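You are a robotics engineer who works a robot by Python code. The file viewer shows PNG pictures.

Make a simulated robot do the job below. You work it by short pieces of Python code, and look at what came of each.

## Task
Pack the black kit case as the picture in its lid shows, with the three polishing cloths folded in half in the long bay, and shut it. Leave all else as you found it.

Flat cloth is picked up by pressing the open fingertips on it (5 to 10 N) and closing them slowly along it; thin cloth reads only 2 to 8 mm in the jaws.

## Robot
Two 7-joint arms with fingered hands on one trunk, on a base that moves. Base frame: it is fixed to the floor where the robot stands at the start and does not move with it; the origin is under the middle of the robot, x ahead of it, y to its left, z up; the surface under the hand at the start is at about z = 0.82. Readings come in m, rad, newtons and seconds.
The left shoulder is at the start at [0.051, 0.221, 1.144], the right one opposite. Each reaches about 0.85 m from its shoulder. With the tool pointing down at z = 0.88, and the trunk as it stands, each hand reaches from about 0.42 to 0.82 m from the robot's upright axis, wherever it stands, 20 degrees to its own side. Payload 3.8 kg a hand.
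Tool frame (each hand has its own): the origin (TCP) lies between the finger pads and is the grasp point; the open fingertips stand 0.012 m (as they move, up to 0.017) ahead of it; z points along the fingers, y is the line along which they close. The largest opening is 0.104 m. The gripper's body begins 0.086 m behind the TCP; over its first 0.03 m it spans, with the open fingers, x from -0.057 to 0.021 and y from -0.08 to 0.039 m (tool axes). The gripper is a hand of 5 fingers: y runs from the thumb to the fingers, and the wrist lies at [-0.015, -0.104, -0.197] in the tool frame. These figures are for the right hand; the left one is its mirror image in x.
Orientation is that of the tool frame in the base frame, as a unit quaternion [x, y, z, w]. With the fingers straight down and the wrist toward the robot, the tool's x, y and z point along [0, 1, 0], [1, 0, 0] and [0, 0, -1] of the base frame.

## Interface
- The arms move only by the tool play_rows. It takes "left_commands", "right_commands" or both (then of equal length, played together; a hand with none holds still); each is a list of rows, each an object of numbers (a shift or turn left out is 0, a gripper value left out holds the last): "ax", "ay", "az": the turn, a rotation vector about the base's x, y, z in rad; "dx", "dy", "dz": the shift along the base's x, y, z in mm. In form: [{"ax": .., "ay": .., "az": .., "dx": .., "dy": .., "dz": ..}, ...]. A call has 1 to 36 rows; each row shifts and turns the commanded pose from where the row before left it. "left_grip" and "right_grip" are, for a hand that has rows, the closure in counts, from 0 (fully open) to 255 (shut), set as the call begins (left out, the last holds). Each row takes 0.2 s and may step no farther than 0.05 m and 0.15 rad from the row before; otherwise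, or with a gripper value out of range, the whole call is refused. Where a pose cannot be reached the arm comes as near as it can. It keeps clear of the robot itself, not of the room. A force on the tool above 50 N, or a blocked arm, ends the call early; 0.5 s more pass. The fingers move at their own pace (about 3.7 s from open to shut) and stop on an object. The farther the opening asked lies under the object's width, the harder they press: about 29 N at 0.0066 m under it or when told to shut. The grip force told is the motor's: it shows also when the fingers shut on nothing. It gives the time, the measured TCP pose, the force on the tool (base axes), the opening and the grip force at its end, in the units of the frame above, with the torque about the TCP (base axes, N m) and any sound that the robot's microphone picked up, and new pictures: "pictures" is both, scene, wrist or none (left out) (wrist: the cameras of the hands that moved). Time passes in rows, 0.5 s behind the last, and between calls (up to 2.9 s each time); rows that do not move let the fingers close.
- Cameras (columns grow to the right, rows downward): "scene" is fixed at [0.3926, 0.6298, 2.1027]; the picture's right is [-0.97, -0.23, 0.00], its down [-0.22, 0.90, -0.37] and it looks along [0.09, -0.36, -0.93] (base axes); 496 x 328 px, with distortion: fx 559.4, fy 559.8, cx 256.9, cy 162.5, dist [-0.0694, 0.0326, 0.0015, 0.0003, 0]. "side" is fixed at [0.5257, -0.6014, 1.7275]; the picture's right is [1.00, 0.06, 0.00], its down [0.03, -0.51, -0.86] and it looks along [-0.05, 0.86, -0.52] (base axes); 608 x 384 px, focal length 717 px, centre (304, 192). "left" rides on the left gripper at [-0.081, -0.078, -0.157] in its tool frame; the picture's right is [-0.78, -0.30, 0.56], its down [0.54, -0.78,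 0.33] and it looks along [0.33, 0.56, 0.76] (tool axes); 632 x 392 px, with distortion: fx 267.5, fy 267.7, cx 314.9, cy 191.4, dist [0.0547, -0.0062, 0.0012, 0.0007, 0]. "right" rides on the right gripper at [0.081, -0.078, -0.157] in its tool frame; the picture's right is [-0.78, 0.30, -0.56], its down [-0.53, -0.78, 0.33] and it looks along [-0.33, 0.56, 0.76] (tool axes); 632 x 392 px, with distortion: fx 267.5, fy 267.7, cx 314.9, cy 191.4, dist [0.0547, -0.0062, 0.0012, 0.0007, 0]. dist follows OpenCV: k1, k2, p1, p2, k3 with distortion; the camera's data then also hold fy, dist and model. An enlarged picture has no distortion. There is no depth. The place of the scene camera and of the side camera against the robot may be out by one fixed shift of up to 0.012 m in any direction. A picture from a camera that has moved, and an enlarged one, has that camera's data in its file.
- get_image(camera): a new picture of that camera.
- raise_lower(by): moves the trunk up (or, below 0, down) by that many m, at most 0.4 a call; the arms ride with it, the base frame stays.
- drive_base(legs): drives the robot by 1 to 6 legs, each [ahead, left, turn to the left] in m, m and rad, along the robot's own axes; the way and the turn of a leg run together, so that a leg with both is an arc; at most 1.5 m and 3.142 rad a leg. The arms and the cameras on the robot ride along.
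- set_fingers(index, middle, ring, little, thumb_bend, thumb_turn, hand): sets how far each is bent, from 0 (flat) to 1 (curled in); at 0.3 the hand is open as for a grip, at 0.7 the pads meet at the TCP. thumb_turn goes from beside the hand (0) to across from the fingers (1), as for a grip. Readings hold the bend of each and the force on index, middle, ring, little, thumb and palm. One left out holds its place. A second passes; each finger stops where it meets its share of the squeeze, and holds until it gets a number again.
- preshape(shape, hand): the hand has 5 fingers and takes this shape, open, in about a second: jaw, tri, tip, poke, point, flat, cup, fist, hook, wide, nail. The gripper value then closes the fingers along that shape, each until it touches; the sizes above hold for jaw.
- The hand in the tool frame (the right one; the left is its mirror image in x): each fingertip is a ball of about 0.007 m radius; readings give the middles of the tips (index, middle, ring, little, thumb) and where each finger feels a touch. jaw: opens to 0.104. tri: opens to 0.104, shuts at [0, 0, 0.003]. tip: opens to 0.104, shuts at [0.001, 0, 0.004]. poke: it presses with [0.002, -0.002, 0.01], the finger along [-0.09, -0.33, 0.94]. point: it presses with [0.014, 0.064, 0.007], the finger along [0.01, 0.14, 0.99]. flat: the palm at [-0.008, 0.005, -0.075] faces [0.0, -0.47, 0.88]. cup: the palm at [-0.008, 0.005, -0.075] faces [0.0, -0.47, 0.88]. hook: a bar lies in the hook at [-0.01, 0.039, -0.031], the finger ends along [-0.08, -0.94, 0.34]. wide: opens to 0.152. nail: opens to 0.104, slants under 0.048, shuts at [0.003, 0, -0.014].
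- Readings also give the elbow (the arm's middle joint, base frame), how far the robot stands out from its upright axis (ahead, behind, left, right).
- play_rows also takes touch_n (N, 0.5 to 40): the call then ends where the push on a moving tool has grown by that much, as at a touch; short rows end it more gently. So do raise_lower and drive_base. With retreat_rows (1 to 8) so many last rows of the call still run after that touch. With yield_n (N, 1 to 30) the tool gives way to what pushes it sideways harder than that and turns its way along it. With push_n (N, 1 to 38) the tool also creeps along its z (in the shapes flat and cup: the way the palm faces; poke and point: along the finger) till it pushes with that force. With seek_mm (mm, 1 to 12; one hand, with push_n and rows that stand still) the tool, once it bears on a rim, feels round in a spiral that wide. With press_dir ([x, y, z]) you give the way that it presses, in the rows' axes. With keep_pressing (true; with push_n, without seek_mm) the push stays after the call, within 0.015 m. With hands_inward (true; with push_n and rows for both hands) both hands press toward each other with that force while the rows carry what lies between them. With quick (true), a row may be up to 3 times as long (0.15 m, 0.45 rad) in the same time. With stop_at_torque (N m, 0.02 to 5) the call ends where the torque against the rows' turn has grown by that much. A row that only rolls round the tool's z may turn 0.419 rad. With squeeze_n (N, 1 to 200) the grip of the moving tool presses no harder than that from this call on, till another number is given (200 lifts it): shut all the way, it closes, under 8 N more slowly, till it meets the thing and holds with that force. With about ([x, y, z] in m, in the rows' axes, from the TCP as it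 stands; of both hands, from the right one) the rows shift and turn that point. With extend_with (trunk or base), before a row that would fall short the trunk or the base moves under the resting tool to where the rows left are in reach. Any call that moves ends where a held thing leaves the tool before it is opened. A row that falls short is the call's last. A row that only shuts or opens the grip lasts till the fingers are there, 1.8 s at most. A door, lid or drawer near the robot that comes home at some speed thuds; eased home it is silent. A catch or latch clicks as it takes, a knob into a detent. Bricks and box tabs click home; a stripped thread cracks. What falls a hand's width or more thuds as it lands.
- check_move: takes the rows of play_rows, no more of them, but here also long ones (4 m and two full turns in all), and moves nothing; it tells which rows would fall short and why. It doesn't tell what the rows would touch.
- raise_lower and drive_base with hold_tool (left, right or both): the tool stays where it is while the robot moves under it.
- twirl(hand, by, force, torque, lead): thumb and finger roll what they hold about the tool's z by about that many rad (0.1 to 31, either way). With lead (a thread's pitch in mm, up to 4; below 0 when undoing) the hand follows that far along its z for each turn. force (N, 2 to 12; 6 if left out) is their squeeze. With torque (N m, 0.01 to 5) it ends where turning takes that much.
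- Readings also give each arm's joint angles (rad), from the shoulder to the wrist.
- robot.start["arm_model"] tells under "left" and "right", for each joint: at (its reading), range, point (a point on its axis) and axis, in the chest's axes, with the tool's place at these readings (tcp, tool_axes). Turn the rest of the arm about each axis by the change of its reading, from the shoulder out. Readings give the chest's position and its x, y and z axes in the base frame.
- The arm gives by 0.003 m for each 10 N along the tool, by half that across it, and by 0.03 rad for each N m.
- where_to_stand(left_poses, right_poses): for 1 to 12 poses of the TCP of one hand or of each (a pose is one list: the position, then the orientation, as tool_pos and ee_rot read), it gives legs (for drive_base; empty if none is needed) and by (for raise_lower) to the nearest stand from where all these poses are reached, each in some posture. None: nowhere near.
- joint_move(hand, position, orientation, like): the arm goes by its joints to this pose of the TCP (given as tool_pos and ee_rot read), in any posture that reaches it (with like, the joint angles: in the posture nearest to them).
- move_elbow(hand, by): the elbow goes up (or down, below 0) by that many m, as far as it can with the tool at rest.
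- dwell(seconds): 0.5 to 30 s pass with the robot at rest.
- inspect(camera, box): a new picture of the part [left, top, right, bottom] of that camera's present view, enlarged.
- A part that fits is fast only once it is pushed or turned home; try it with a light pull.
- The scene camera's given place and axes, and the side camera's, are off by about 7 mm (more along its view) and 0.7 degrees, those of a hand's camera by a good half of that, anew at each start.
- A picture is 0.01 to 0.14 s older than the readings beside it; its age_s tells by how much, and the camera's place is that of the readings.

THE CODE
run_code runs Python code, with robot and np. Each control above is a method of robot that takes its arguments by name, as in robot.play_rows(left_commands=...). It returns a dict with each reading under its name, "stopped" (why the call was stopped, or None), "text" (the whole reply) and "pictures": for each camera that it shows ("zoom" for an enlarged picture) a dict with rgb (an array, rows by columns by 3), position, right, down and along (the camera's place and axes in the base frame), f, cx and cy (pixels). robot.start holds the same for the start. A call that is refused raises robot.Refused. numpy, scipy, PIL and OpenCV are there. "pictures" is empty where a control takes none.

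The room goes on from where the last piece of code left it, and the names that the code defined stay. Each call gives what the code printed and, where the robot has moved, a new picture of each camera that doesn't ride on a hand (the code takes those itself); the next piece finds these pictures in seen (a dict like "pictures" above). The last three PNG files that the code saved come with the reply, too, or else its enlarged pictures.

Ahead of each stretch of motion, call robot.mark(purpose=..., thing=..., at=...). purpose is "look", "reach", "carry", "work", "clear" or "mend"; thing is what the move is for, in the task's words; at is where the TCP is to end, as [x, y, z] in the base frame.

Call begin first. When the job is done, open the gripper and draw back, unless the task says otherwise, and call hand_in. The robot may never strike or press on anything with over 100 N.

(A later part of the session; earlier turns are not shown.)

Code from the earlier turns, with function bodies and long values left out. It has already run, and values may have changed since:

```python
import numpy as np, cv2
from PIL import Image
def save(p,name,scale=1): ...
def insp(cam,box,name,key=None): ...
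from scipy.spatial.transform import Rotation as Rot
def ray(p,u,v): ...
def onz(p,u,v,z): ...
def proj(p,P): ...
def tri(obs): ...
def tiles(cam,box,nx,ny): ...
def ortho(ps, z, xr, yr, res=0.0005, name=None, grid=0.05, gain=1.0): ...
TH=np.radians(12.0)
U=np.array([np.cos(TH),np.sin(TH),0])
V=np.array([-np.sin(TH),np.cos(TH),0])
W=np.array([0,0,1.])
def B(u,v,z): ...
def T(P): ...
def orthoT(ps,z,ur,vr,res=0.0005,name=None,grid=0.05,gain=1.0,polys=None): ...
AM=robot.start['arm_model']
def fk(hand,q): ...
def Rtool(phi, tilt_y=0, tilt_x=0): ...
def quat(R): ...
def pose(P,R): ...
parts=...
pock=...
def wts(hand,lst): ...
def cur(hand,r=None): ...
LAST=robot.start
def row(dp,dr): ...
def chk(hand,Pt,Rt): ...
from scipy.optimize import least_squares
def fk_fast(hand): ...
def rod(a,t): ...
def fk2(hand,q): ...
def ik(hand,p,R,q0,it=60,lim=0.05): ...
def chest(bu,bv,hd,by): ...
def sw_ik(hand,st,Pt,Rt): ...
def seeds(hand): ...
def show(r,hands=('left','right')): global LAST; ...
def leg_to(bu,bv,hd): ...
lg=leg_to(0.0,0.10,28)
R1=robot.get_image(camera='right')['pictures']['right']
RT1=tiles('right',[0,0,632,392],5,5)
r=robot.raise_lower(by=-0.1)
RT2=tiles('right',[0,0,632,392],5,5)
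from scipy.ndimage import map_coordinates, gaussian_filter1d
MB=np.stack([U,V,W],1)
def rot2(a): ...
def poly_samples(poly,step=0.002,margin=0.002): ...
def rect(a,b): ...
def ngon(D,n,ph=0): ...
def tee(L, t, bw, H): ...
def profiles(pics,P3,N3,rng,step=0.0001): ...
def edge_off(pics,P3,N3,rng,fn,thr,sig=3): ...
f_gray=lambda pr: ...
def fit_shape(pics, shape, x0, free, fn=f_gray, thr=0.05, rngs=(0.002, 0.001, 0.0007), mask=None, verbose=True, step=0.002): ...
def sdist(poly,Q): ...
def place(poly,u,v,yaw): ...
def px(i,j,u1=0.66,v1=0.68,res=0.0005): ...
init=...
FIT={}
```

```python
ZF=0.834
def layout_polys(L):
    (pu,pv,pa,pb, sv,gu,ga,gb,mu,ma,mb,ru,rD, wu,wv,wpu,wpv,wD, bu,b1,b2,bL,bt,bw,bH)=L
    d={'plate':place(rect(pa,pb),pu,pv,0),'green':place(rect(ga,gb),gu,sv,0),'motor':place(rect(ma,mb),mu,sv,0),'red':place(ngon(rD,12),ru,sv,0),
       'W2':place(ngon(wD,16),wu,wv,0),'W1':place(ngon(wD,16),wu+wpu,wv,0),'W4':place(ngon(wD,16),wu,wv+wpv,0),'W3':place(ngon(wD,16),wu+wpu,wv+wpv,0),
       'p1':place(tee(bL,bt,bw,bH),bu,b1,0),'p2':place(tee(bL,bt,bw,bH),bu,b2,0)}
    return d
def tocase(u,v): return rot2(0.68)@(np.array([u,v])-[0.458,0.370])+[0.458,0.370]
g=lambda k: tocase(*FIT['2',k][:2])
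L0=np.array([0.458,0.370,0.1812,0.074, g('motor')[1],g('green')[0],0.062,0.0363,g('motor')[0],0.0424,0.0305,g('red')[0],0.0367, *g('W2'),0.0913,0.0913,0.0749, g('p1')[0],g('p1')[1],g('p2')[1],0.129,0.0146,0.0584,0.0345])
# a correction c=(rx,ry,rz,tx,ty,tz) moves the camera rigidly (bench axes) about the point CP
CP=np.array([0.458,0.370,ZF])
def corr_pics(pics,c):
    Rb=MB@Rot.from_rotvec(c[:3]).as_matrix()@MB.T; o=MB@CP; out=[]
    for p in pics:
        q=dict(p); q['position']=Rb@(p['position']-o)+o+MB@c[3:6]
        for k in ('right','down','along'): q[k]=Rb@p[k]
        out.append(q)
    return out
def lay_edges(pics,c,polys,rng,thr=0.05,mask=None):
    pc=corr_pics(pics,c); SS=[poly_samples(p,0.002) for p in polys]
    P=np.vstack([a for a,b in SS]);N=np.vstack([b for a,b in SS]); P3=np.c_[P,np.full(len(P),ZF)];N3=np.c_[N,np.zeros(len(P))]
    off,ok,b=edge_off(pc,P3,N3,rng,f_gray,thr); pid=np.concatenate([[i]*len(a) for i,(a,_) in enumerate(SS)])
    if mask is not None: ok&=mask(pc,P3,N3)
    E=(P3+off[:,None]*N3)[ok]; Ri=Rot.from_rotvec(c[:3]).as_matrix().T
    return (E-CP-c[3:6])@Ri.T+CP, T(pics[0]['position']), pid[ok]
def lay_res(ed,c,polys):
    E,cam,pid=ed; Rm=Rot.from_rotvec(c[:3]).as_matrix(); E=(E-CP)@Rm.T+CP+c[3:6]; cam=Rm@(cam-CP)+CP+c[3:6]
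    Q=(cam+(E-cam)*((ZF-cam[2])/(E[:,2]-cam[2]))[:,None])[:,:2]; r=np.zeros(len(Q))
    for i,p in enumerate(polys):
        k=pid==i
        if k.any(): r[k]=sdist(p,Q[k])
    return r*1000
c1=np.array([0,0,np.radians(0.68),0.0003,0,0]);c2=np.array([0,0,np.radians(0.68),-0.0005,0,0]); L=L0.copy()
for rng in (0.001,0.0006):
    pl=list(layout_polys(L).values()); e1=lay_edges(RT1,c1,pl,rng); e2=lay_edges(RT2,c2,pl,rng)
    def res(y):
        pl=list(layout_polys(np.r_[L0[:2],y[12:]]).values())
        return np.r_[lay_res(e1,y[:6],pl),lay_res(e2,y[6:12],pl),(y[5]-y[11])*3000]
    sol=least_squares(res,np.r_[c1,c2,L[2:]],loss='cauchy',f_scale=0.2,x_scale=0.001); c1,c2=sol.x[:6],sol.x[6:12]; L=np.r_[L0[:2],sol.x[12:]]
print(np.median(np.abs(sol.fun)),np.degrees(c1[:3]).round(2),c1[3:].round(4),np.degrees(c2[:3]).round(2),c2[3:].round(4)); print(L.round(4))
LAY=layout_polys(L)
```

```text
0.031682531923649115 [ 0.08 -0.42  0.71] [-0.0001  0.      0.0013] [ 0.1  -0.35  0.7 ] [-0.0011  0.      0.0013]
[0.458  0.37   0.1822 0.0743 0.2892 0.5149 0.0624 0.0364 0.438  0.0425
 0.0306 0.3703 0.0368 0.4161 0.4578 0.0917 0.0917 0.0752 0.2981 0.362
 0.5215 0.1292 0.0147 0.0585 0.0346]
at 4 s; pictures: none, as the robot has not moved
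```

```python
from scipy.interpolate import CubicSpline, PchipInterpolator
PHI={'left':28.0,'right':28.0}
def state(hand):
    P,R=cur(hand); M=Rtool(0).T@R   # = Rz(-phi) Ry Rx
    e=Rot.from_matrix(M).as_euler('ZYX',degrees=True); phi=-e[0]
    phi+=360*np.round((PHI[hand]-phi)/360); PHI[hand]=phi
    return np.r_[T(P),phi,e[1],e[2]]
def full(w,prev):
    w=list(w)+[0,0,0][:max(0,6-len(w))] if len(w)>3 else list(w)+list(prev[3:])
    return np.array([p if a is None else a for a,p in zip(w[:6],prev)],float)
def path(hand,wps,start=None):
    S=[state(hand) if start is None else np.array(start,float)]
    for w in wps: S.append(full(w,S[-1]))
    S=np.array(S); d=np.diff(S,axis=0); seg=np.maximum(np.linalg.norm(d[:,:3],axis=1),np.radians(np.linalg.norm(d[:,3:],axis=1))/3)+1e-6
    t=np.r_[0,np.cumsum(seg)]; f=PchipInterpolator(t,S,axis=0) if len(S)>2 else (lambda x: S[0]+np.outer(x,S[1]-S[0])/t[-1])
    tt=np.linspace(0,t[-1],400); X=f(tt); d=np.diff(X,axis=0)
    s_=np.r_[0,np.cumsum(np.maximum(np.linalg.norm(d[:,:3],axis=1),np.radians(np.linalg.norm(d[:,3:],axis=1))/3)+1e-9)]
    return X,s_
def ease(n):
    w=np.ones(n)
    if n>=3: w[0]=0.6; w[-1]=0.5
    if n>=6: w[0]=0.45; w[1]=0.85; w[-2]=0.75; w[-1]=0.35
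    return np.r_[0,np.cumsum(w)]/w.sum()
def nrows(Ltot,step):
    n=1
    while np.diff(ease(n)).max()*Ltot>step: n+=1
    return n
def to_rows(X,s_,n,even=False):
    fr=np.linspace(0,1,n+1) if even else ease(n)
    Y=np.stack([np.interp(fr*s_[-1],s_,X[:,i]) for i in range(6)],1); rows=[]
    for a,b in zip(Y[:-1],Y[1:]):
        rows.append(row(B(*(b[:3]-a[:3])),Rot.from_matrix(Rtool(*b[3:])@Rtool(*a[3:]).T).as_rotvec()))
    return rows
ZERO=dict(dx=0.,dy=0.,dz=0.,ax=0.,ay=0.,az=0.)
def go(hand,wps,grip=None,step=0.042,hold=0,check=False,quiet=False,even=False,force=False,**kw):
    X,s_=path(hand,wps); n=int(np.ceil(s_[-1]/step)) if even else nrows(s_[-1],step); rows=to_rows(X,s_,n,even)+[ZERO]*hold
    ck=robot.check_move(**{hand+'_commands':rows})['text'].split('\n')[0]
    if check or ('every row' not in ck and not force):
        print('CHECK',len(rows),ck)
        if not check: raise RuntimeError('not in reach')
        return
    a={hand+'_commands':rows}
    if grip is not None: a[hand+'_grip']=int(grip)
    r=robot.play_rows(**a,**kw); PHI[hand]=X[-1,3]; show(r,(hand,)); return r
def chk_seq(hand,wps):
    S=state(hand); rows=[]
    for w in wps:
        n=full(w,S); k=int(abs(n[3]-S[3])//100)+1
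        for i in range(k):
            a=S+(n-S)*i/k; b=S+(n-S)*(i+1)/k
            rows.append(row(B(*(b[:3]-a[:3])),Rot.from_matrix(Rtool(*b[3:])@Rtool(*a[3:]).T).as_rotvec()))
        S=n
    print(len(rows),robot.check_move(**{hand+'_commands':rows})['text'].split('\n')[0])
def gw(w): return int(np.clip(round(255*(1-w/0.104)),0,255))
def mark(purpose,thing,uvz): robot.mark(purpose=purpose,thing=thing,at=[float(a) for a in B(*uvz[:3])])
print(state('right'))
mid=(0.46,0.06,0.96)
chk_seq('right',[(0.46,0.06,1.02,45),(*parts['A'],0.84,55),mid+(60,),(*pock['W3'],0.93,60),(*pock['W3'],0.84,60)])
chk_seq('right',[(0.46,0.06,1.02,45),(*parts['A'],0.84,55),mid+(60,),(*pock['W3'],0.93,90),(*pock['W3'],0.84,90,-10)])
chk_seq('right',[(0.46,0.0,1.0,20),(*parts['br1'],0.84,-90,12),(0.5,-0.05,0.96,0),(*pock['p2'],0.93,90,12),(*pock['p2'],0.84,90,12)])
chk_seq('right',[(0.46,0.0,1.0,20),(*parts['br2'],0.84,-90,12),(0.5,-0.05,0.96,0),(*pock['p1'],0.93,90,12),(*pock['p1'],0.84,90,12)])
chk_seq('right',[(0.46,0.0,1.0,20),(*parts['red'],0.84,45),(0.5,-0.05,0.96,60),(*pock['red'],0.84,100)])
chk_seq('right',[(0.46,0.0,1.0,20),(*parts['motor'],0.84,84),(0.5,-0.05,0.96,90),(*pock['motor'],0.84,90)])
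chk_seq('right',[(0.46,0.0,1.0,20),(*parts['plate'],0.84,0),(0.5,-0.05,0.96,45),(*pock['plate'],0.84,90)])
chk_seq('right',[(0.46,0.0,1.0,20),(*parts['green'],0.84,14),(0.5,-0.05,0.96,45),(*pock['green'],0.84,90)])
for ph in (-60,-30,0,70):
    chk_seq('right',[(0.46,0.0,1.0,20),(*parts['D'],0.84,ph),(*parts['C'],0.84,ph)])
mark('reach','wheel',(*parts['A'],0.84))
r=robot.preshape(shape='tri',hand='right'); show(r,('right',)); print(r['right_fingertips'],r['right_bend'])
R3=robot.get_image(camera='right')['pictures']['right']; save(R3,'r.png',2)
p=insp('scene',[250,200,400,328],'a.png')
p=insp('side',[150,100,300,260],'b.png')
```

```text
[ 0.42046429  0.36638699  1.0944     28.09741785  0.15939402  0.20050303]
5 right hand would fall short: row 2, 3 (row 2: joint 7 at its end (1 is at the shoulder); short by 0.116 m and 0.087 rad; another posture of the arm reaches the last pose; with extend_with the robot looks for a place from which the rows are in reach)
5 right hand would fall short: row 2, 3, 4, 5 (row 2: joint 7 at its end (1 is at the shoulder); short by 0.116 m and 0.087 rad; another posture of the arm reaches the last pose; with extend_with the robot looks for a place from which the rows are in reach)
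6 right hand would fall short: row 1, 4, 5 (row 1: joint 4 at its end (1 is at the shoulder); short by 0.012 m and 0.0 rad; another posture of the arm reaches the last pose; with extend_with the robot looks for a place from which the rows are in reach)
6 right hand would fall short: row 1, 4, 5 (row 1: joint 4 at its end (1 is at the shoulder); short by 0.012 m and 0.0 rad; another posture of the arm reaches the last pose; with extend_with the robot looks for a place from which the rows are in reach)
4 right hand would fall short: row 1, 2, 3, 4 (row 1: joint 4 at its end (1 is at the shoulder); short by 0.012 m and 0.0 rad; another posture of the arm reaches the last pose; with extend_with the robot looks for a place from which the rows are in reach)
4 right hand would fall short: row 1, 2, 3, 4 (row 1: joint 4 at its end (1 is at the shoulder); short by 0.012 m and 0.0 rad; another posture of the arm reaches the last pose; with extend_with the robot looks for a place from which the rows are in reach)
4 right hand would fall short: row 1 (row 1: joint 4 at its end (1 is at the shoulder); short by 0.012 m and 0.0 rad; another posture of the arm reaches the last pose; with extend_with the robot looks for a place from which the rows are in reach)
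4 right hand would fall short: row 1, 2, 3, 4 (row 1: joint 4 at its end (1 is at the shoulder); short by 0.012 m and 0.0 rad; another posture of the arm reaches the last pose; with extend_with the robot looks for a place from which the rows are in reach)
3 right hand would fall short: row 1, 2 (row 1: joint 4 at its end (1 is at the shoulder); short by 0.012 m and 0.0 rad; another posture of the arm reaches the last pose; with extend_with the robot looks for a place from which the rows are in reach)
3 right hand would fall short: row 1, 2 (row 1: joint 4 at its end (1 is at the shoulder); short by 0.012 m and 0.0 rad; another posture of the arm reaches the last pose; with extend_with the robot looks for a place from which the rows are in reach)
3 right hand would fall short: row 1, 2, 3 (row 1: joint 4 at its end (1 is at the shoulder); short by 0.012 m and 0.0 rad; another posture of the arm reaches the last pose; with extend_with the robot looks for a place from which the rows are in reach)
3 right hand would fall short: row 1, 2, 3 (row 1: joint 4 at its end (1 is at the shoulder); short by 0.012 m and 0.0 rad; another posture of the arm reaches the last pose; with extend_with the robot looks for a place from which the rows are in reach)
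t 5.1 stopped None base [-0.019, 0.0988, 0.7]
right uvz [0.4216 0.3665 1.0923] phi 28.1 zax [-0.01 -0.   -1.  ] F [0.7, 0.0, 0.6] w 0.102 gf 0.1 elb [0.44 0.02 1.17] q [ 2.33  0.3  -1.3   1.64 -1.72  1.8  -1.84] ff [0.0, 0.0, 0.0, 0.0, 0.1, 0.1]
[[0.0087, 0.0572, 0.0026], [-0.0087, 0.0593, 0.004], [-0.0247, -0.0067, -0.0525], [-0.0369, -0.0097, -0.0559], [-0.0001, -0.0595, 0.0026]] [0.31, 0.3, 0.93, 0.93, 0.3, 0.97]
a.png (324, 496, 3) 1403.3 75.6 -94.0
b.png (384, 608, 3) 1719.7 493.6 220.8
at 5 s; pictures: scene, side, r.png, a.png, b.png
```

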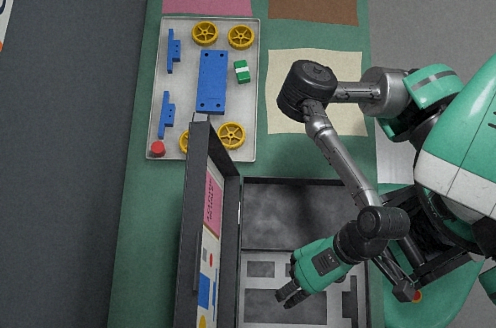

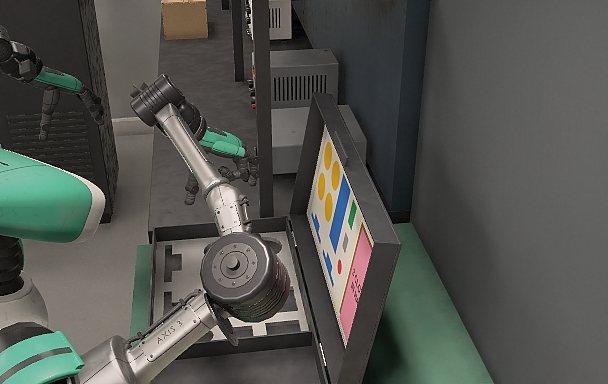

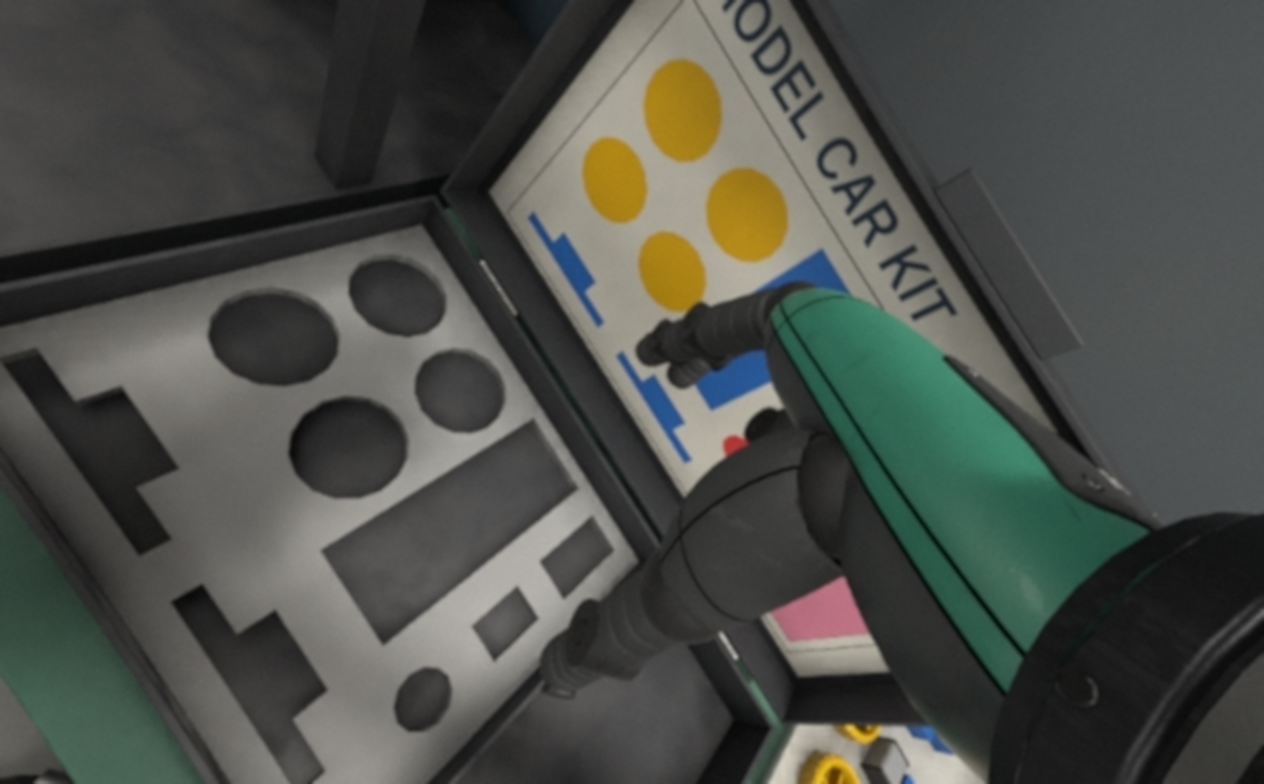

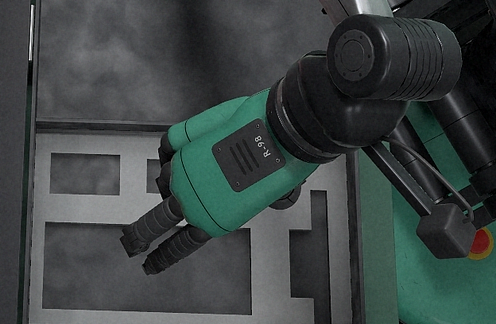

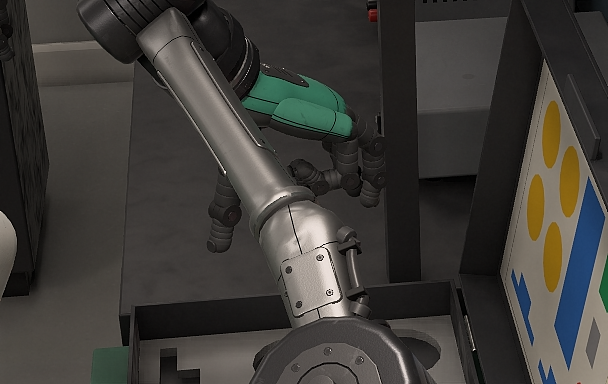

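```python
def chest_now(r=None):
    r=r or LAST; return np.array(r['chest position']),np.array(r['chest axes']).T
def ikT(hand,S,q0,ch=None):
    c,Rc=ch or chest_now(); S=full(S,np.zeros(6)); q,e,P=ik(hand,Rc.T@(B(*S[:3])-c),Rc.T@Rtool(*S[3:]),q0,it=100)
    return q,e,T(Rc@P[3]+c),T(Rc@P[5]+c)
def body_pts(hand,q,ch=None):
    c,Rc=ch or chest_now(); p,R,P,A=fk2(hand,q); p=Rc@p+c; R=Rc@R; P=P@Rc.T+c; sx=1 if hand=='right' else -1
    out=[(P[3],0.065),(P[5],0.05),(P[6],0.05)]+[(P[3]+(P[5]-P[3])*f,0.04) for f in (.25,.5,.75)]+[(P[1]+(P[3]-P[1])*f,0.05) for f in (.5,.75)]
    for t_,r_ in (((0,.06,0),.012),((0,-.06,0),.012),((0.081,-.078,-.157),.025),((-.015,0,-.09),.045),((-.015,-.04,-.12),.045),((-.015,.04,-.04),.03)):
        out.append((p+R@(np.array(t_)*[sx,1,1]),r_))
    return np.array([T(a) for a,b in out]),np.array([b for a,b in out]),T(p)
def boxd(Q,lo,hi): return np.linalg.norm(np.maximum(np.maximum(np.array(lo)-Q,Q-np.array(hi)),0),axis=1)
def clear(hand,q,ch=None):
    Q,r_,p=body_pts(hand,q,ch); Ql=Q.copy(); Ql[:,0]-=(Q[:,2]-0.872)*0.15
    return dict(lid=(boxd(Ql,(0.57,0.06,0.87),(0.62,0.61,1.175))-r_).min(),post=(boxd(Q,(0.51,0.64,0.8),(0.55,0.68,2))-r_).min(),low=(Q[:,2]-r_).min(),wall=(0.85-Q[:,0]-r_).min()),p
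q0=np.array(LAST['right_joint angles'])
for tgt in [(0.591,-0.04,0.93,55),(0.56,-0.06,0.96,45),(0.52,-0.08,1.0,40)]:
  for seed in ([1.2,0.9,-0.3,1.7,1.0,-0.9,0],[1.0,1.3,0.2,1.7,1.4,-0.9,0],[1.8,0.8,-0.8,1.7,1.0,-1.0,0]):
    q1,e,el,wr=ikT('right',tgt,seed); cs=[clear('right',q0+(q1-q0)*f) for f in np.linspace(0,1,21)]
    print(tgt,q1.round(2),round(e,4),el.round(2),{k:round(min(c[0][k] for c in cs),3) for k in cs[0][0]})
print(np.array([c[1] for c in cs]).round(2))
```

```text
(0.591, -0.04, 0.93, 55) [ 0.36  1.07  0.58  2.03  1.45 -1.71 -0.18] 0.0004 [ 0.34 -0.27  0.9 ] {'lid': np.float64(-0.027), 'post': np.float64(0.219), 'low': np.float64(0.822), 'wall': np.float64(0.044)}
(0.591, -0.04, 0.93, 55) [ 0.32  1.1   0.6   2.03  1.48 -1.67 -0.18] 0.0 [ 0.34 -0.28  0.91] {'lid': np.float64(-0.033), 'post': np.float64(0.219), 'low': np.float64(0.824), 'wall': np.float64(0.043)}
(0.591, -0.04, 0.93, 55) [ 1.24  1.9  -0.78  2.03  2.   -1.04 -0.29] 0.0 [ 0.28 -0.32  1.09] {'lid': np.float64(-0.045), 'post': np.float64(0.233), 'low': np.float64(0.918), 'wall': np.float64(0.076)}
(0.56, -0.06, 0.96, 45) [ 0.36  1.02  0.73  2.15  1.41 -1.86  0.01] 0.0002 [ 0.34 -0.27  0.9 ] {'lid': np.float64(-0.025), 'post': np.float64(0.218), 'low': np.float64(0.816), 'wall': np.float64(0.069)}
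(0.56, -0.06, 0.96, 45) [ 0.33  1.04  0.75  2.15  1.43 -1.84  0.01] 0.0 [ 0.33 -0.27  0.9 ] {'lid': np.float64(-0.025), 'post': np.float64(0.219), 'low': np.float64(0.817), 'wall': np.float64(0.068)}
(0.56, -0.06, 0.96, 45) [ 1.41  2.03 -0.83  2.15  1.97 -1.09 -0.08] 0.0003 [ 0.23 -0.33  1.1 ] {'lid': np.float64(-0.025), 'post': np.float64(0.235), 'low': np.float64(0.948), 'wall': np.float64(0.107)}
(0.52, -0.08, 1.0, 40) [ 0.3   1.09  0.94  2.22  1.53 -1.96  0.16] 0.0001 [ 0.33 -0.28  0.92] {'lid': np.float64(-0.014), 'post': np.float64(0.219), 'low': np.float64(0.826), 'wall': np.float64(0.092)}
(0.52, -0.08, 1.0, 40) [ 0.28  1.1   0.95  2.22  1.53 -1.95  0.16] 0.0 [ 0.33 -0.28  0.92] {'lid': np.float64(-0.014), 'post': np.float64(0.219), 'low': np.float64(0.825), 'wall': np.float64(0.092)}
(0.52, -0.08, 1.0, 40) [ 1.57  2.14 -0.8   2.22  2.02 -1.22  0.01] 0.0 [ 0.2  -0.34  1.09] {'lid': np.float64(-0.005), 'post': np.float64(0.235), 'low': np.float64(0.979), 'wall': np.float64(0.132)}
[[ 0.42  0.37  1.09]
 [ 0.4   0.37  1.09]
 [ 0.38  0.37  1.1 ]
 [ 0.36  0.37  1.12]
 [ 0.35  0.36  1.16]
 [ 0.35  0.35  1.21]
 [ 0.37  0.33  1.25]
 [ 0.4   0.31  1.29]
 [ 0.44  0.28  1.33]
 [ 0.49  0.25  1.35]
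 [ 0.54  0.21  1.36]
 [ 0.6   0.17  1.35]
 [ 0.64  0.13  1.33]
 [ 0.68  0.09  1.29]
 [ 0.7   0.06  1.25]
 [ 0.7   0.02  1.2 ]
 [ 0.69 -0.01  1.15]
 [ 0.67 -0.03  1.1 ]
 [ 0.63 -0.05  1.05]
 [ 0.58 -0.07  1.02]
 [ 0.52 -0.08  1.  ]]
at 5 s; pictures: none, as the robot has not moved
```

```python
def ik_elb(hand,S,q0,zel,ch=None):
    c,Rc=ch or chest_now(); S=full(S,np.zeros(6)); p=Rc.T@(B(*S[:3])-c); R=Rc.T@Rtool(*S[3:]); rg=np.array(AM[hand]['range'])
    def res(q):
        pp,RR,P,A=fk2(hand,q); return np.r_[p-pp,0.3*Rot.from_matrix(R@RR.T).as_rotvec(),0.05*((Rc@P[3]+c)[2]-zel)]
    sol=least_squares(res,np.clip(q0,rg[:,0]+0.06,rg[:,1]-0.06),bounds=(rg[:,0]+0.05,rg[:,1]-0.05)); P=fk2(hand,sol.x)[2]
    return sol.x,np.linalg.norm(sol.fun[:6]),T(Rc@P[3]+c)
for tgt in [(0.42,0.3,1.05,70),(0.43,0.22,1.03,80),(0.44,0.15,1.0,85),(0.44,0.22,1.0,60),(0.42,0.366,1.09,60)]:
  for zel in (1.08,1.15):
    q1,e,el=ik_elb('right',tgt,[1.9,0.6,-1.0,1.9,1.4,-1.5,0.3],zel); cs=[clear('right',q0+(q1-q0)*f) for f in np.linspace(0,1,21)]
    pp=np.array([c[1] for c in cs]); a,b=pp[0],pp[-1]; tt=np.clip((pp-a)@(b-a)/max(1e-9,((b-a)@(b-a))),0,1); dev=np.linalg.norm(pp-a-tt[:,None]*(b-a),axis=1).max()
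    print(tgt,q1.round(2),round(e,4),el.round(2),{k:float(round(min(c[0][k] for c in cs),3)) for k in cs[0][0]},'dev %.2f'%dev)
print()
for n,S in [('A',(*parts['A'],0.84,55)),('br1',(*parts['br1'],0.84,-90,12)),('br2',(*parts['br2'],0.84,-90,12)),('D',(*parts['D'],0.84,70)),('D',(*parts['D'],0.84,-60)),('mot',(*parts['motor'],0.84,84)),('via',(0.45,0.05,0.93,90)),('W3',(*pock['W3'],0.84,60)),('W3',(*pock['W3'],0.84,90)),('p2',(*pock['p2'],0.84,90)),('p1',(*pock['p1'],0.84,90)),('red',(*pock['red'],0.84,100))]:
    q1,e,el=ik_elb('right',S,[1.6,0.8,-1.0,1.7,1.4,-1.0,0.0],1.12); print(n,q1.round(2),round(e,4),el.round(2),{k:float(round(v,3)) for k,v in clear('right',q1)[0].items()})
```

```text
(0.42, 0.3, 1.05, 70) [ 2.01  0.65 -1.05  1.97  1.55 -1.56  0.62] 0.0 [ 0.48 -0.08  1.08] {'lid': 0.103, 'post': 0.168, 'low': 1.005, 'wall': 0.31} dev 0.32
(0.42, 0.3, 1.05, 70) [ 2.39  0.75 -1.47  1.97  1.77 -1.28  0.59] 0.0 [ 0.45 -0.11  1.15] {'lid': 0.11, 'post': 0.171, 'low': 1.038, 'wall': 0.335} dev 0.29
(0.43, 0.22, 1.03, 80) [ 2.09  1.02 -1.16  2.13  1.82 -1.38  0.31] 0.0 [ 0.45 -0.18  1.08] {'lid': 0.065, 'post': 0.218, 'low': 1.005, 'wall': 0.297} dev 0.29
(0.43, 0.22, 1.03, 80) [ 2.69  1.05 -1.82  2.13  2.04 -1.12  0.21] 0.0 [ 0.41 -0.2   1.15] {'lid': 0.065, 'post': 0.213, 'low': 1.018, 'wall': 0.3} dev 0.25
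(0.44, 0.15, 1.0, 85) [ 2.42  1.34 -1.58  2.25  2.03 -1.25 -0.01] 0.0 [ 0.39 -0.26  1.08] {'lid': 0.018, 'post': 0.231, 'low': 0.988, 'wall': 0.255} dev 0.25
(0.44, 0.15, 1.0, 85) [ 2.92  1.3  -2.11  2.25  2.12 -1.15 -0.07] 0.0001 [ 0.37 -0.26  1.11] {'lid': 0.013, 'post': 0.234, 'low': 0.988, 'wall': 0.251} dev 0.23
(0.44, 0.22, 1.0, 60) [ 2.1   1.03 -1.24  2.25  1.59 -1.41  0.72] 0.0 [ 0.45 -0.18  1.08] {'lid': 0.082, 'post': 0.219, 'low': 0.988, 'wall': 0.32} dev 0.27
(0.44, 0.22, 1.0, 60) [ 2.69  1.04 -1.86  2.25  1.77 -1.15  0.69] 0.0 [ 0.41 -0.2   1.15] {'lid': 0.085, 'post': 0.217, 'low': 0.988, 'wall': 0.326} dev 0.23
(0.42, 0.366, 1.09, 60) [ 1.98  0.29 -0.91  1.7   1.28 -1.8   0.73] 0.0 [0.47 0.03 1.08] {'lid': 0.075, 'post': 0.121, 'low': 1.005, 'wall': 0.32} dev 0.36
(0.42, 0.366, 1.09, 60) [ 2.28  0.44 -1.28  1.7   1.57 -1.51  0.77] 0.0 [ 0.45 -0.02  1.15] {'lid': 0.113, 'post': 0.121, 'low': 1.04, 'wall': 0.332} dev 0.33

A [ 0.92  1.98 -0.81  2.08  2.05 -0.68 -0.41] 0.0 [ 0.28 -0.31  1.12] {'lid': 0.046, 'post': 0.623, 'low': 0.828, 'wall': 0.194}
br1 [ 2.49  0.94 -2.52  1.4   1.41 -1.58  2.44] 0.0 [ 0.44 -0.17  1.12] {'lid': 0.022, 'post': 0.596, 'low': 0.828, 'wall': 0.026}
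br2 [ 2.66  1.38 -2.52  1.34  1.07 -1.54  2.06] 0.0001 [ 0.38 -0.27  1.06] {'lid': 0.195, 'post': 0.782, 'low': 0.828, 'wall': 0.028}
D [ 1.03  2.07 -1.23  1.32  2.72 -1.28 -1.68] 0.0 [ 0.25 -0.32  1.12] {'lid': 0.319, 'post': 0.827, 'low': 0.828, 'wall': 0.216}
D [ 1.27  2.19 -1.22  2.04  1.13 -1.26  1.62] 0.0 [ 0.2  -0.33  1.12] {'lid': 0.253, 'post': 0.833, 'low': 0.828, 'wall': 0.219}
mot [ 2.77  1.5  -2.52  1.44  2.22 -1.25 -1.17] 0.0003 [ 0.36 -0.29  1.04] {'lid': 0.094, 'post': 0.662, 'low': 0.828, 'wall': 0.12}
via [ 1.07  1.98 -0.54  2.35  2.35 -1.02 -0.67] 0.0 [ 0.27 -0.32  1.12] {'lid': 0.083, 'post': 0.521, 'low': 0.918, 'wall': 0.335}
W3 [ 2.27 -0.25 -2.34  0.9   2.18 -0.64  0.46] 0.0 [0.37 0.15 1.12] {'lid': -0.0, 'post': 0.019, 'low': 0.828, 'wall': 0.279}
W3 [ 2.16 -0.26 -2.38  0.65  2.81 -0.76 -0.58] 0.0002 [0.38 0.16 1.09] {'lid': 0.01, 'post': 0.011, 'low': 0.828, 'wall': 0.277}
p2 [ 2.21 -0.02 -1.88  1.53  1.6  -0.7   0.56] 0.0 [0.41 0.11 1.12] {'lid': 0.127, 'post': 0.17, 'low': 0.828, 'wall': 0.37}
p1 [ 2.23  0.47 -1.86  2.17  1.33 -0.78  0.78] 0.0 [ 0.46 -0.03  1.12] {'lid': 0.101, 'post': 0.267, 'low': 0.828, 'wall': 0.32}
red [ 2.34  0.79 -2.02  2.24  1.68 -0.66  0.15] 0.0 [ 0.46 -0.12  1.12] {'lid': 0.134, 'post': 0.304, 'low': 0.828, 'wall': 0.328}
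at 5 s; pictures: none, as the robot has not moved
```

```python
rs=np.random.RandomState(0); out=[]
for i in range(260):
    tgt=(rs.uniform(0.42,0.58),rs.uniform(-0.25,0.25),rs.uniform(0.92,1.12),rs.uniform(20,100)); zel=rs.uniform(1.05,1.25)
    seed=[2.4,1.1,-1.7,2.0,1.8,-1.2,0.3] if rs.rand()<0.6 else [1.2,1.9,-0.8,2.0,2.0,-1.0,0]
    q1,e,el=ik_elb('right',tgt,seed,zel)
    if e>0.001: continue
    cs=[clear('right',q0+(q1-q0)*f) for f in np.linspace(0,1,15)]
    pp=np.array([c[1] for c in cs]); a,b=pp[0],pp[-1]; tt=np.clip((pp-a)@(b-a)/((b-a)@(b-a)),0,1); dev=np.linalg.norm(pp-a-tt[:,None]*(b-a),axis=1).max()
    out.append((dev,np.round(tgt,2),q1.round(2),el.round(2),{k:float(round(min(c[0][k] for c in cs),3)) for k in cs[0][0]}))
out=[o for o in out if o[4]['lid']>0.025]
out.sort(key=lambda o:o[0])
for o in out[:14]: print(round(o[0],3),*o[1:])
```

```text
0.19 [ 0.43  0.18  0.95 64.77] [ 2.92  1.22 -2.19  2.42  1.76 -1.02  0.55] [ 0.38 -0.25  1.13] {'lid': 0.066, 'post': 0.235, 'low': 0.94, 'wall': 0.31}
0.217 [ 0.44  0.18  0.95 69.24] [ 2.26  1.26 -1.55  2.35  1.68 -1.18  0.44] [ 0.41 -0.24  1.07] {'lid': 0.049, 'post': 0.231, 'low': 0.94, 'wall': 0.292}
0.224 [ 0.46  0.23  1.01 87.71] [ 2.92  0.95 -2.2   2.05  2.28 -0.94 -0.16] [ 0.39 -0.2   1.19] {'lid': 0.028, 'post': 0.192, 'low': 0.997, 'wall': 0.265}
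0.224 [ 0.47  0.25  0.97 28.47] [ 2.92  0.71 -2.18  2.2   1.64 -1.12  1.38] [ 0.38 -0.14  1.23] {'lid': 0.051, 'post': 0.181, 'low': 0.958, 'wall': 0.31}
0.229 [ 0.44  0.18  1.01 58.91] [ 2.83  1.16 -1.95  2.3   1.83 -1.18  0.62] [ 0.39 -0.24  1.14] {'lid': 0.071, 'post': 0.232, 'low': 0.996, 'wall': 0.308}
0.236 [ 0.45  0.2   1.03 56.55] [ 2.92  1.04 -2.02  2.21  1.88 -1.15  0.65] [ 0.38 -0.22  1.17] {'lid': 0.075, 'post': 0.22, 'low': 1.017, 'wall': 0.311}
0.238 [ 0.47  0.25  0.99 57.65] [ 2.4   0.96 -1.63  2.13  1.62 -1.23  0.73] [ 0.44 -0.17  1.13] {'lid': 0.058, 'post': 0.188, 'low': 0.98, 'wall': 0.305}
0.238 [ 0.47  0.24  0.95 46.45] [ 1.98  0.95 -1.31  2.25  1.32 -1.45  0.99] [ 0.46 -0.16  1.06] {'lid': 0.05, 'post': 0.19, 'low': 0.936, 'wall': 0.303}
0.268 [ 0.43  0.2   1.07 91.84] [ 2.92  1.01 -2.02  2.01  2.35 -1.15 -0.17] [ 0.38 -0.21  1.18] {'lid': 0.05, 'post': 0.207, 'low': 1.048, 'wall': 0.269}
0.273 [ 0.47  0.15  1.06 64.64] [ 2.92  1.22 -1.95  2.12  2.01 -1.3   0.3 ] [ 0.38 -0.25  1.13] {'lid': 0.036, 'post': 0.231, 'low': 1.031, 'wall': 0.252}
0.274 [ 0.43  0.23  1.05 97.14] [ 2.64  0.98 -1.77  1.98  2.26 -1.18 -0.18] [ 0.41 -0.19  1.16] {'lid': 0.049, 'post': 0.195, 'low': 1.041, 'wall': 0.275}
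0.281 [ 0.46  0.08  1.02 53.93] [ 2.92  1.51 -1.91  2.34  1.85 -1.45  0.46] [ 0.35 -0.29  1.06] {'lid': 0.026, 'post': 0.232, 'low': 0.996, 'wall': 0.252}
0.289 [ 0.45  0.09  1.05 29.77] [ 2.87  1.36 -1.75  2.36  1.76 -1.63  0.98] [ 0.36 -0.27  1.1 ] {'lid': 0.051, 'post': 0.228, 'low': 1.015, 'wall': 0.282}
0.29 [ 0.49  0.2   1.11 50.68] [ 2.92  0.95 -1.91  1.91  1.97 -1.33  0.57] [ 0.38 -0.2   1.19] {'lid': 0.04, 'post': 0.204, 'low': 1.048, 'wall': 0.266}
at 5 s; pictures: none, as the robot has not moved
```

```python
tgt=(0.435,0.19,0.945,65)
q1,e,el=ik_elb('right',tgt,[2.8,1.2,-2.1,2.4,1.76,-1.0,0.55],1.13); print(q1.round(2),e,el)
cs=[clear('right',q0+(q1-q0)*f) for f in np.linspace(0,1,21)]; print({k:float(round(min(c[0][k] for c in cs),3)) for k in cs[0][0]})
try:
    r=robot.joint_move(hand='right',position=[float(a) for a in B(*tgt[:3])],orientation=[float(a) for a in quat(Rtool(tgt[3]))],like=[float(a) for a in q1]); show(r,('right',))
except robot.Refused as ex: print('refused',ex)
```

```text
[ 2.83  1.18 -2.14  2.4   1.72 -1.    0.57] 6.91424907602235e-09 [ 0.38899032 -0.23967111  1.12999999]
{'lid': 0.066, 'post': 0.233, 'low': 0.933, 'wall': 0.313}
t 9.7 stopped None base [-0.019, 0.0988, 0.7]
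right uvz [0.4352 0.1901 0.9447] phi 65.1 zax [-0.01 -0.   -1.  ] F [0.2, 1.3, 0.8] w 0.102 gf 0.1 elb [ 0.39 -0.24  1.12] q [ 2.7   1.2  -2.02  2.39  1.69 -1.04  0.57] ff [0.0, 0.0, 0.1, 0.0, 0.0, 0.0]
at 10 s; pictures: scene, side
```

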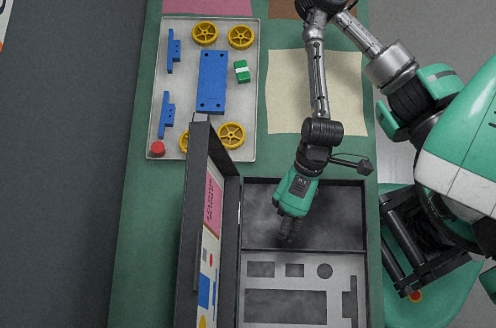

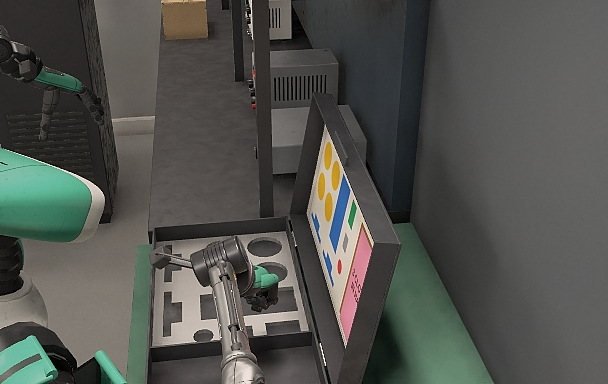

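```python
def snap(hand='right',n=(5,5),box=(0,0,632,392)):
    full_=robot.get_image(camera=hand)['pictures'][hand]; return full_,tiles(hand,list(box),*n)
def reg(pics,c0=None,names=None,mask=None,rngs=(0.005,0.002,0.0008,0.0005),free=(0,1,2,3,4,5)):
    c=np.array(c2 if c0 is None else c0,float); pl=[LAY[k] for k in (names or LAY)]; free=list(free)
    for rng in rngs:
        e=lay_edges(pics,c,pl,rng,mask=mask); fr=[i for i in free if i in (2,3,4)] if rng>0.003 else free
        def res(y): cc=c.copy(); cc[fr]=y; return lay_res(e,cc,pl)
        sol=least_squares(res,c[fr],loss='cauchy',f_scale=max(0.15,rng*150),x_scale=0.001); c[fr]=sol.x
    rr=np.abs(sol.fun); print('reg n',len(rr),'med %.2f inl %.2f'%(np.median(rr),(rr<0.3).mean()),np.degrees(c[:3]).round(2),(c[3:]*1000).round(1))
    return c
F4,RT4=snap(); st4=LAST
c4=reg(RT4)
_=orthoT(corr_pics(RT4,c4),ZF,(0.25,0.6),(0.1,0.64),0.0005,'o.png',gain=1.5,polys=[(p,(255,0,0)) for p in LAY.values()])
via=(0.46,0.05,0.94,85)
chk_seq('right',[via,(*parts['A'],0.92,55),(*parts['A'],0.84,55),(*parts['A'],0.92,55),via,(*pock['W3'],0.93,70),(*pock['W3'],0.84,70)])
chk_seq('right',[via,(*parts['A'],0.84,55),via,(*pock['W3'],0.93,90),(*pock['W3'],0.84,90)])
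chk_seq('right',[via,(0.6,-0.1,0.94,20),(*parts['br1'],0.84,-90,12),(0.6,-0.1,0.94,20),via,(*pock['p2'],0.93,90,12),(*pock['p2'],0.84,90,12)])
chk_seq('right',[via,(0.6,-0.1,0.94,20),(*parts['br2'],0.84,-90,12),(0.6,-0.1,0.94,20),via,(*pock['p1'],0.93,90,12),(*pock['p1'],0.84,90,12)])
chk_seq('right',[via,(*parts['red'],0.84,45),via,(*pock['red'],0.84,100)])
chk_seq('right',[via,(*parts['motor'],0.84,84),via,(*pock['motor'],0.84,90)])
chk_seq('right',[via,(*parts['plate'],0.84,0),via,(*pock['plate'],0.84,90)])
chk_seq('right',[via,(*parts['green'],0.84,14),via,(*pock['green'],0.84,90)])
for ph in (-60,-30,0,70):
    chk_seq('right',[via,(*parts['D'],0.84,ph),(*parts['C'],0.84,ph)])
```

```text
reg n 853 med 0.04 inl 1.00 [-0.18 -0.45  0.59] [ 1.3 -3.   1.2]
7 every row is in reach
5 every row is in reach
9 every row is in reach
9 every row is in reach
4 every row is in reach
4 every row is in reach
4 every row is in reach
4 every row is in reach
4 every row is in reach
4 every row is in reach
3 every row is in reach
3 every row is in reach
at 10 s; pictures: scene, side, o.png
```

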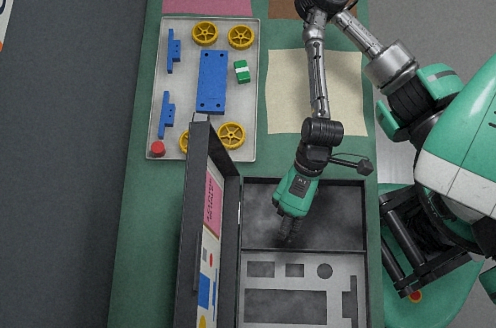

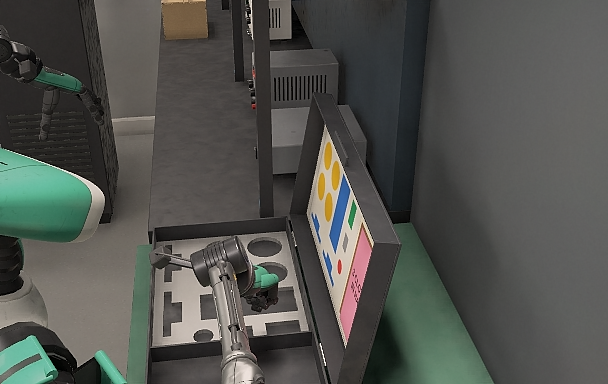

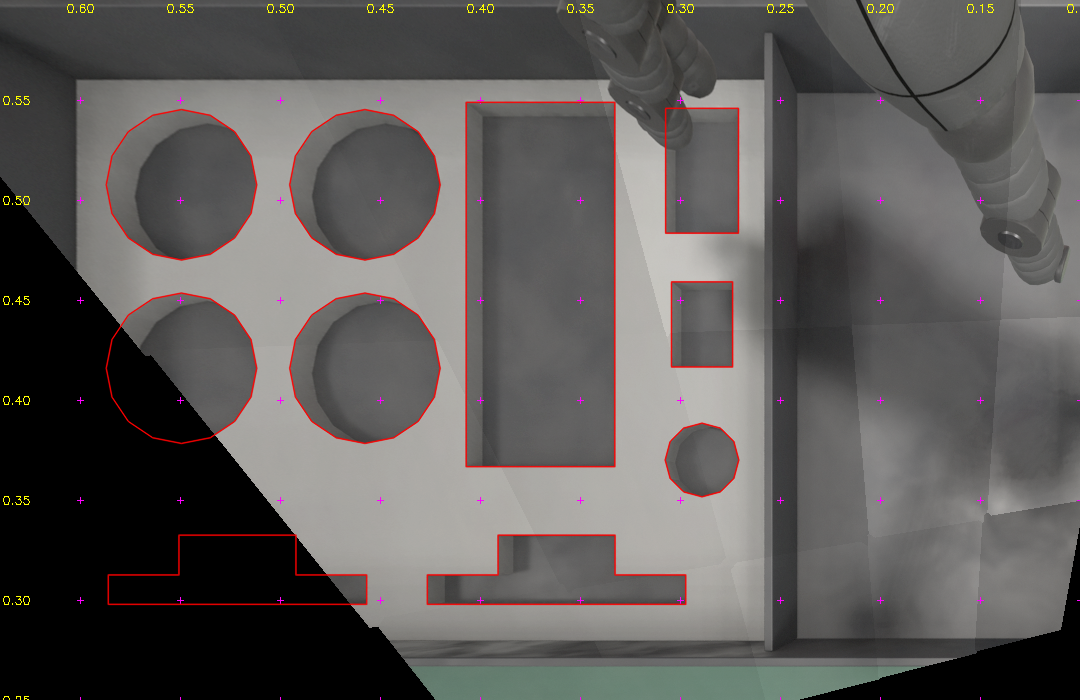

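```python
via=(0.465,0.05,0.94,78)
r=go('right',[via,(0.55,-0.035,0.925,62),(*parts['A'],0.895,55)],grip=gw(0.092))
print(r['right_fingertips'])
F5,RT5=snap(); st5=LAST
_=orthoT(RT5,0.843,(0.5,0.82),(-0.3,0.1),0.0004,'o.png',gain=1.3); save(F5,'r.png',2)
```

```text
t 12.2 stopped None base [-0.019, 0.0988, 0.7]
right uvz [ 0.5906 -0.0406  0.8947] phi 55.0 zax [ 0.01 -0.   -1.  ] F [0.1, 0.1, 0.1] w 0.0936 gf 0.0 elb [ 0.29 -0.32  0.99] q [ 2.45  1.84 -1.88  2.07  1.7  -1.24 -0.22] ff [0.1, 0.0, 0.0, 0.0, 0.1, 0.0]
extra {"right joints allow a turn about the tool's z of": [2.967, -2.793]}
[[0.0089, 0.053, 0.0036], [-0.0088, 0.0524, 0.0044], [-0.0248, -0.0072, -0.0553], [-0.036, -0.0079, -0.0618], [0.0, -0.0538, 0.0034]]
at 12 s; pictures: scene, side, o.png, r.png
```

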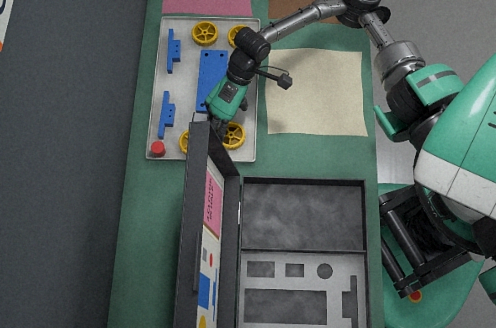

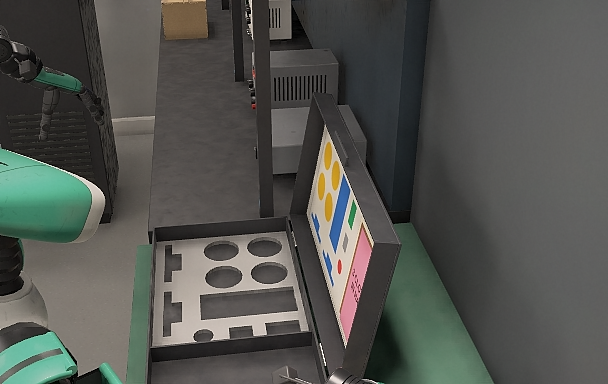

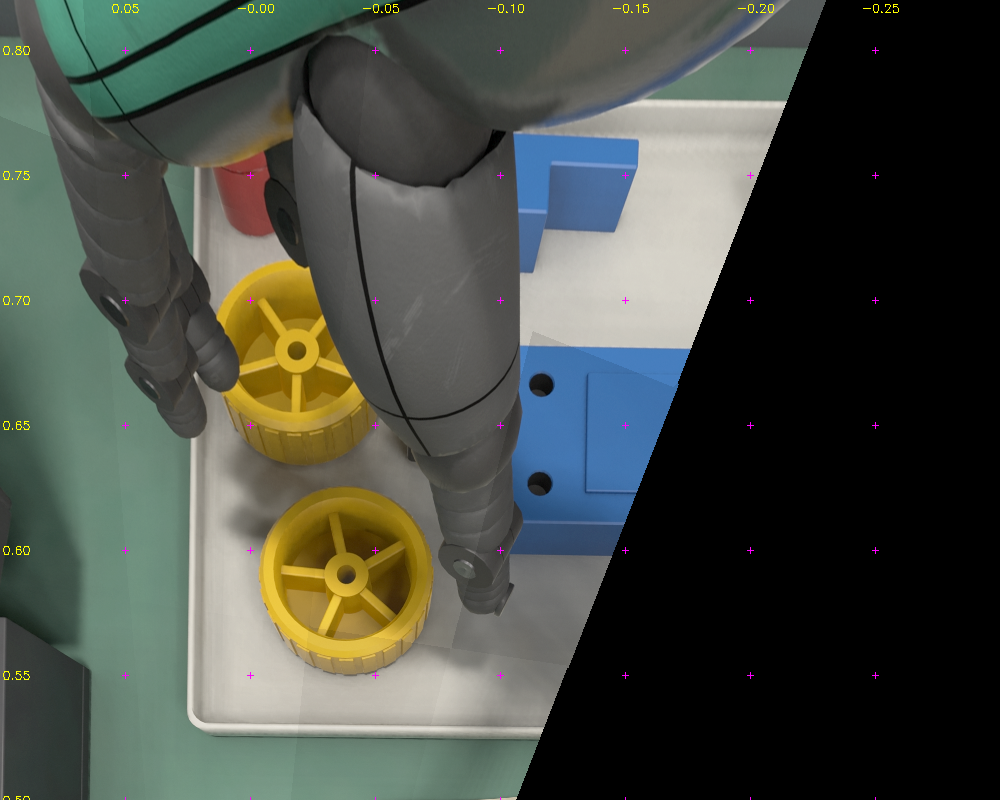

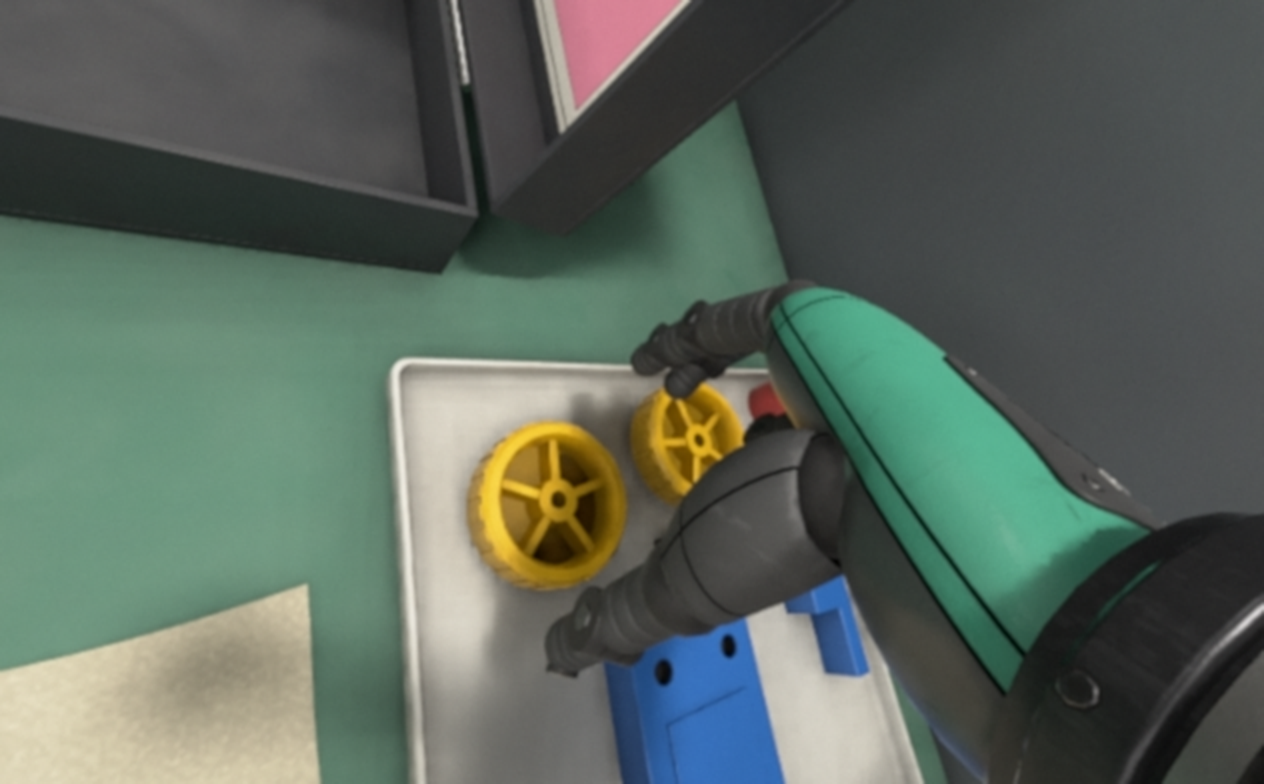

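```python
def virt(pics,Pc,half,size=700,gain=1.3):
    # a virtual camera from the same place, looking at base point Pc; half = half width at that point (m)
    p0=pics[0]; o=np.array(p0['position']); a=Pc-o; d=np.linalg.norm(a); a/=d
    r_=np.cross(a,W) if abs(a[2])<0.98 else p0['right']-a*(a@p0['right']); r_/=np.linalg.norm(r_); dn=np.cross(a,r_)
    f=size/2/(half/d); q=dict(position=o,right=r_,down=dn,along=a,f=f,cx=size/2,cy=size/2)
    xx,yy=np.meshgrid(np.arange(size),np.arange(size)); P=o+a+((xx-size/2)/f)[...,None]*r_+((yy-size/2)/f)[...,None]*dn
    img=np.zeros((size,size,3),np.uint8); best=np.full((size,size),-1e9)
    for p in pics:
        uv,zz=proj(p,P); h,w=p['rgb'].shape[:2]; m=np.minimum(np.minimum(uv[...,0],w-1-uv[...,0]),np.minimum(uv[...,1],h-1-uv[...,1]))
        ok=(m>=0)&(zz>0); sc=np.where(ok,round(np.log2(p['f']))*1000+m,-1e9); u=ok&(sc>best)
        if u.any():
            im=cv2.remap(p['rgb'],np.clip(uv[...,0],-10,5000).astype(np.float32),np.clip(uv[...,1],-10,5000).astype(np.float32),cv2.INTER_CUBIC,borderMode=cv2.BORDER_REPLICATE); img[u]=im[u]; best[u]=sc[u]
    q['rgb']=np.clip(255*(img/255.)**(1/gain),0,255).astype(np.uint8); return q
def draw_tips(q,hand,r,img=None):
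    img=q['rgb'].copy() if img is None else img; P,R=cur(hand,r)
    for t_ in r[hand+'_fingertips']:
        uv,zz=proj(q,P+R@np.array(t_)); cv2.circle(img,tuple(np.round(uv*16).astype(int)),int(16*0.007*q['f']/zz),(255,0,0),1,cv2.LINE_AA,4)
    return img
def draw_poly(q,img,poly,z,col=(255,0,0)):
    P=np.c_[poly,np.full(len(poly),z)]@MB.T; uv,_=proj(q,P); cv2.polylines(img,[np.round(uv*16).astype(np.int32)],True,col,1,cv2.LINE_AA,4)
P,R=cur('right'); ft=np.array(LAST['right_fingertips'])
qa=virt(RT5,P+R@np.array([0,0.05,-0.01]),0.035); qb=virt(RT5,P+R@(ft[4]+[0,0,-0.01]),0.035)
Image.fromarray(np.hstack([draw_tips(qa,'right',LAST),draw_tips(qb,'right',LAST)])).save('a.png')
qc=virt(RT5,B(0.59,-0.038,0.835),0.045,900); Image.fromarray(qc['rgb']).save('b.png')
print(T(F5['position']))
```

```text
[ 0.47766853 -0.05757094  1.0504    ]
at 12 s; pictures: a.png, b.png
```

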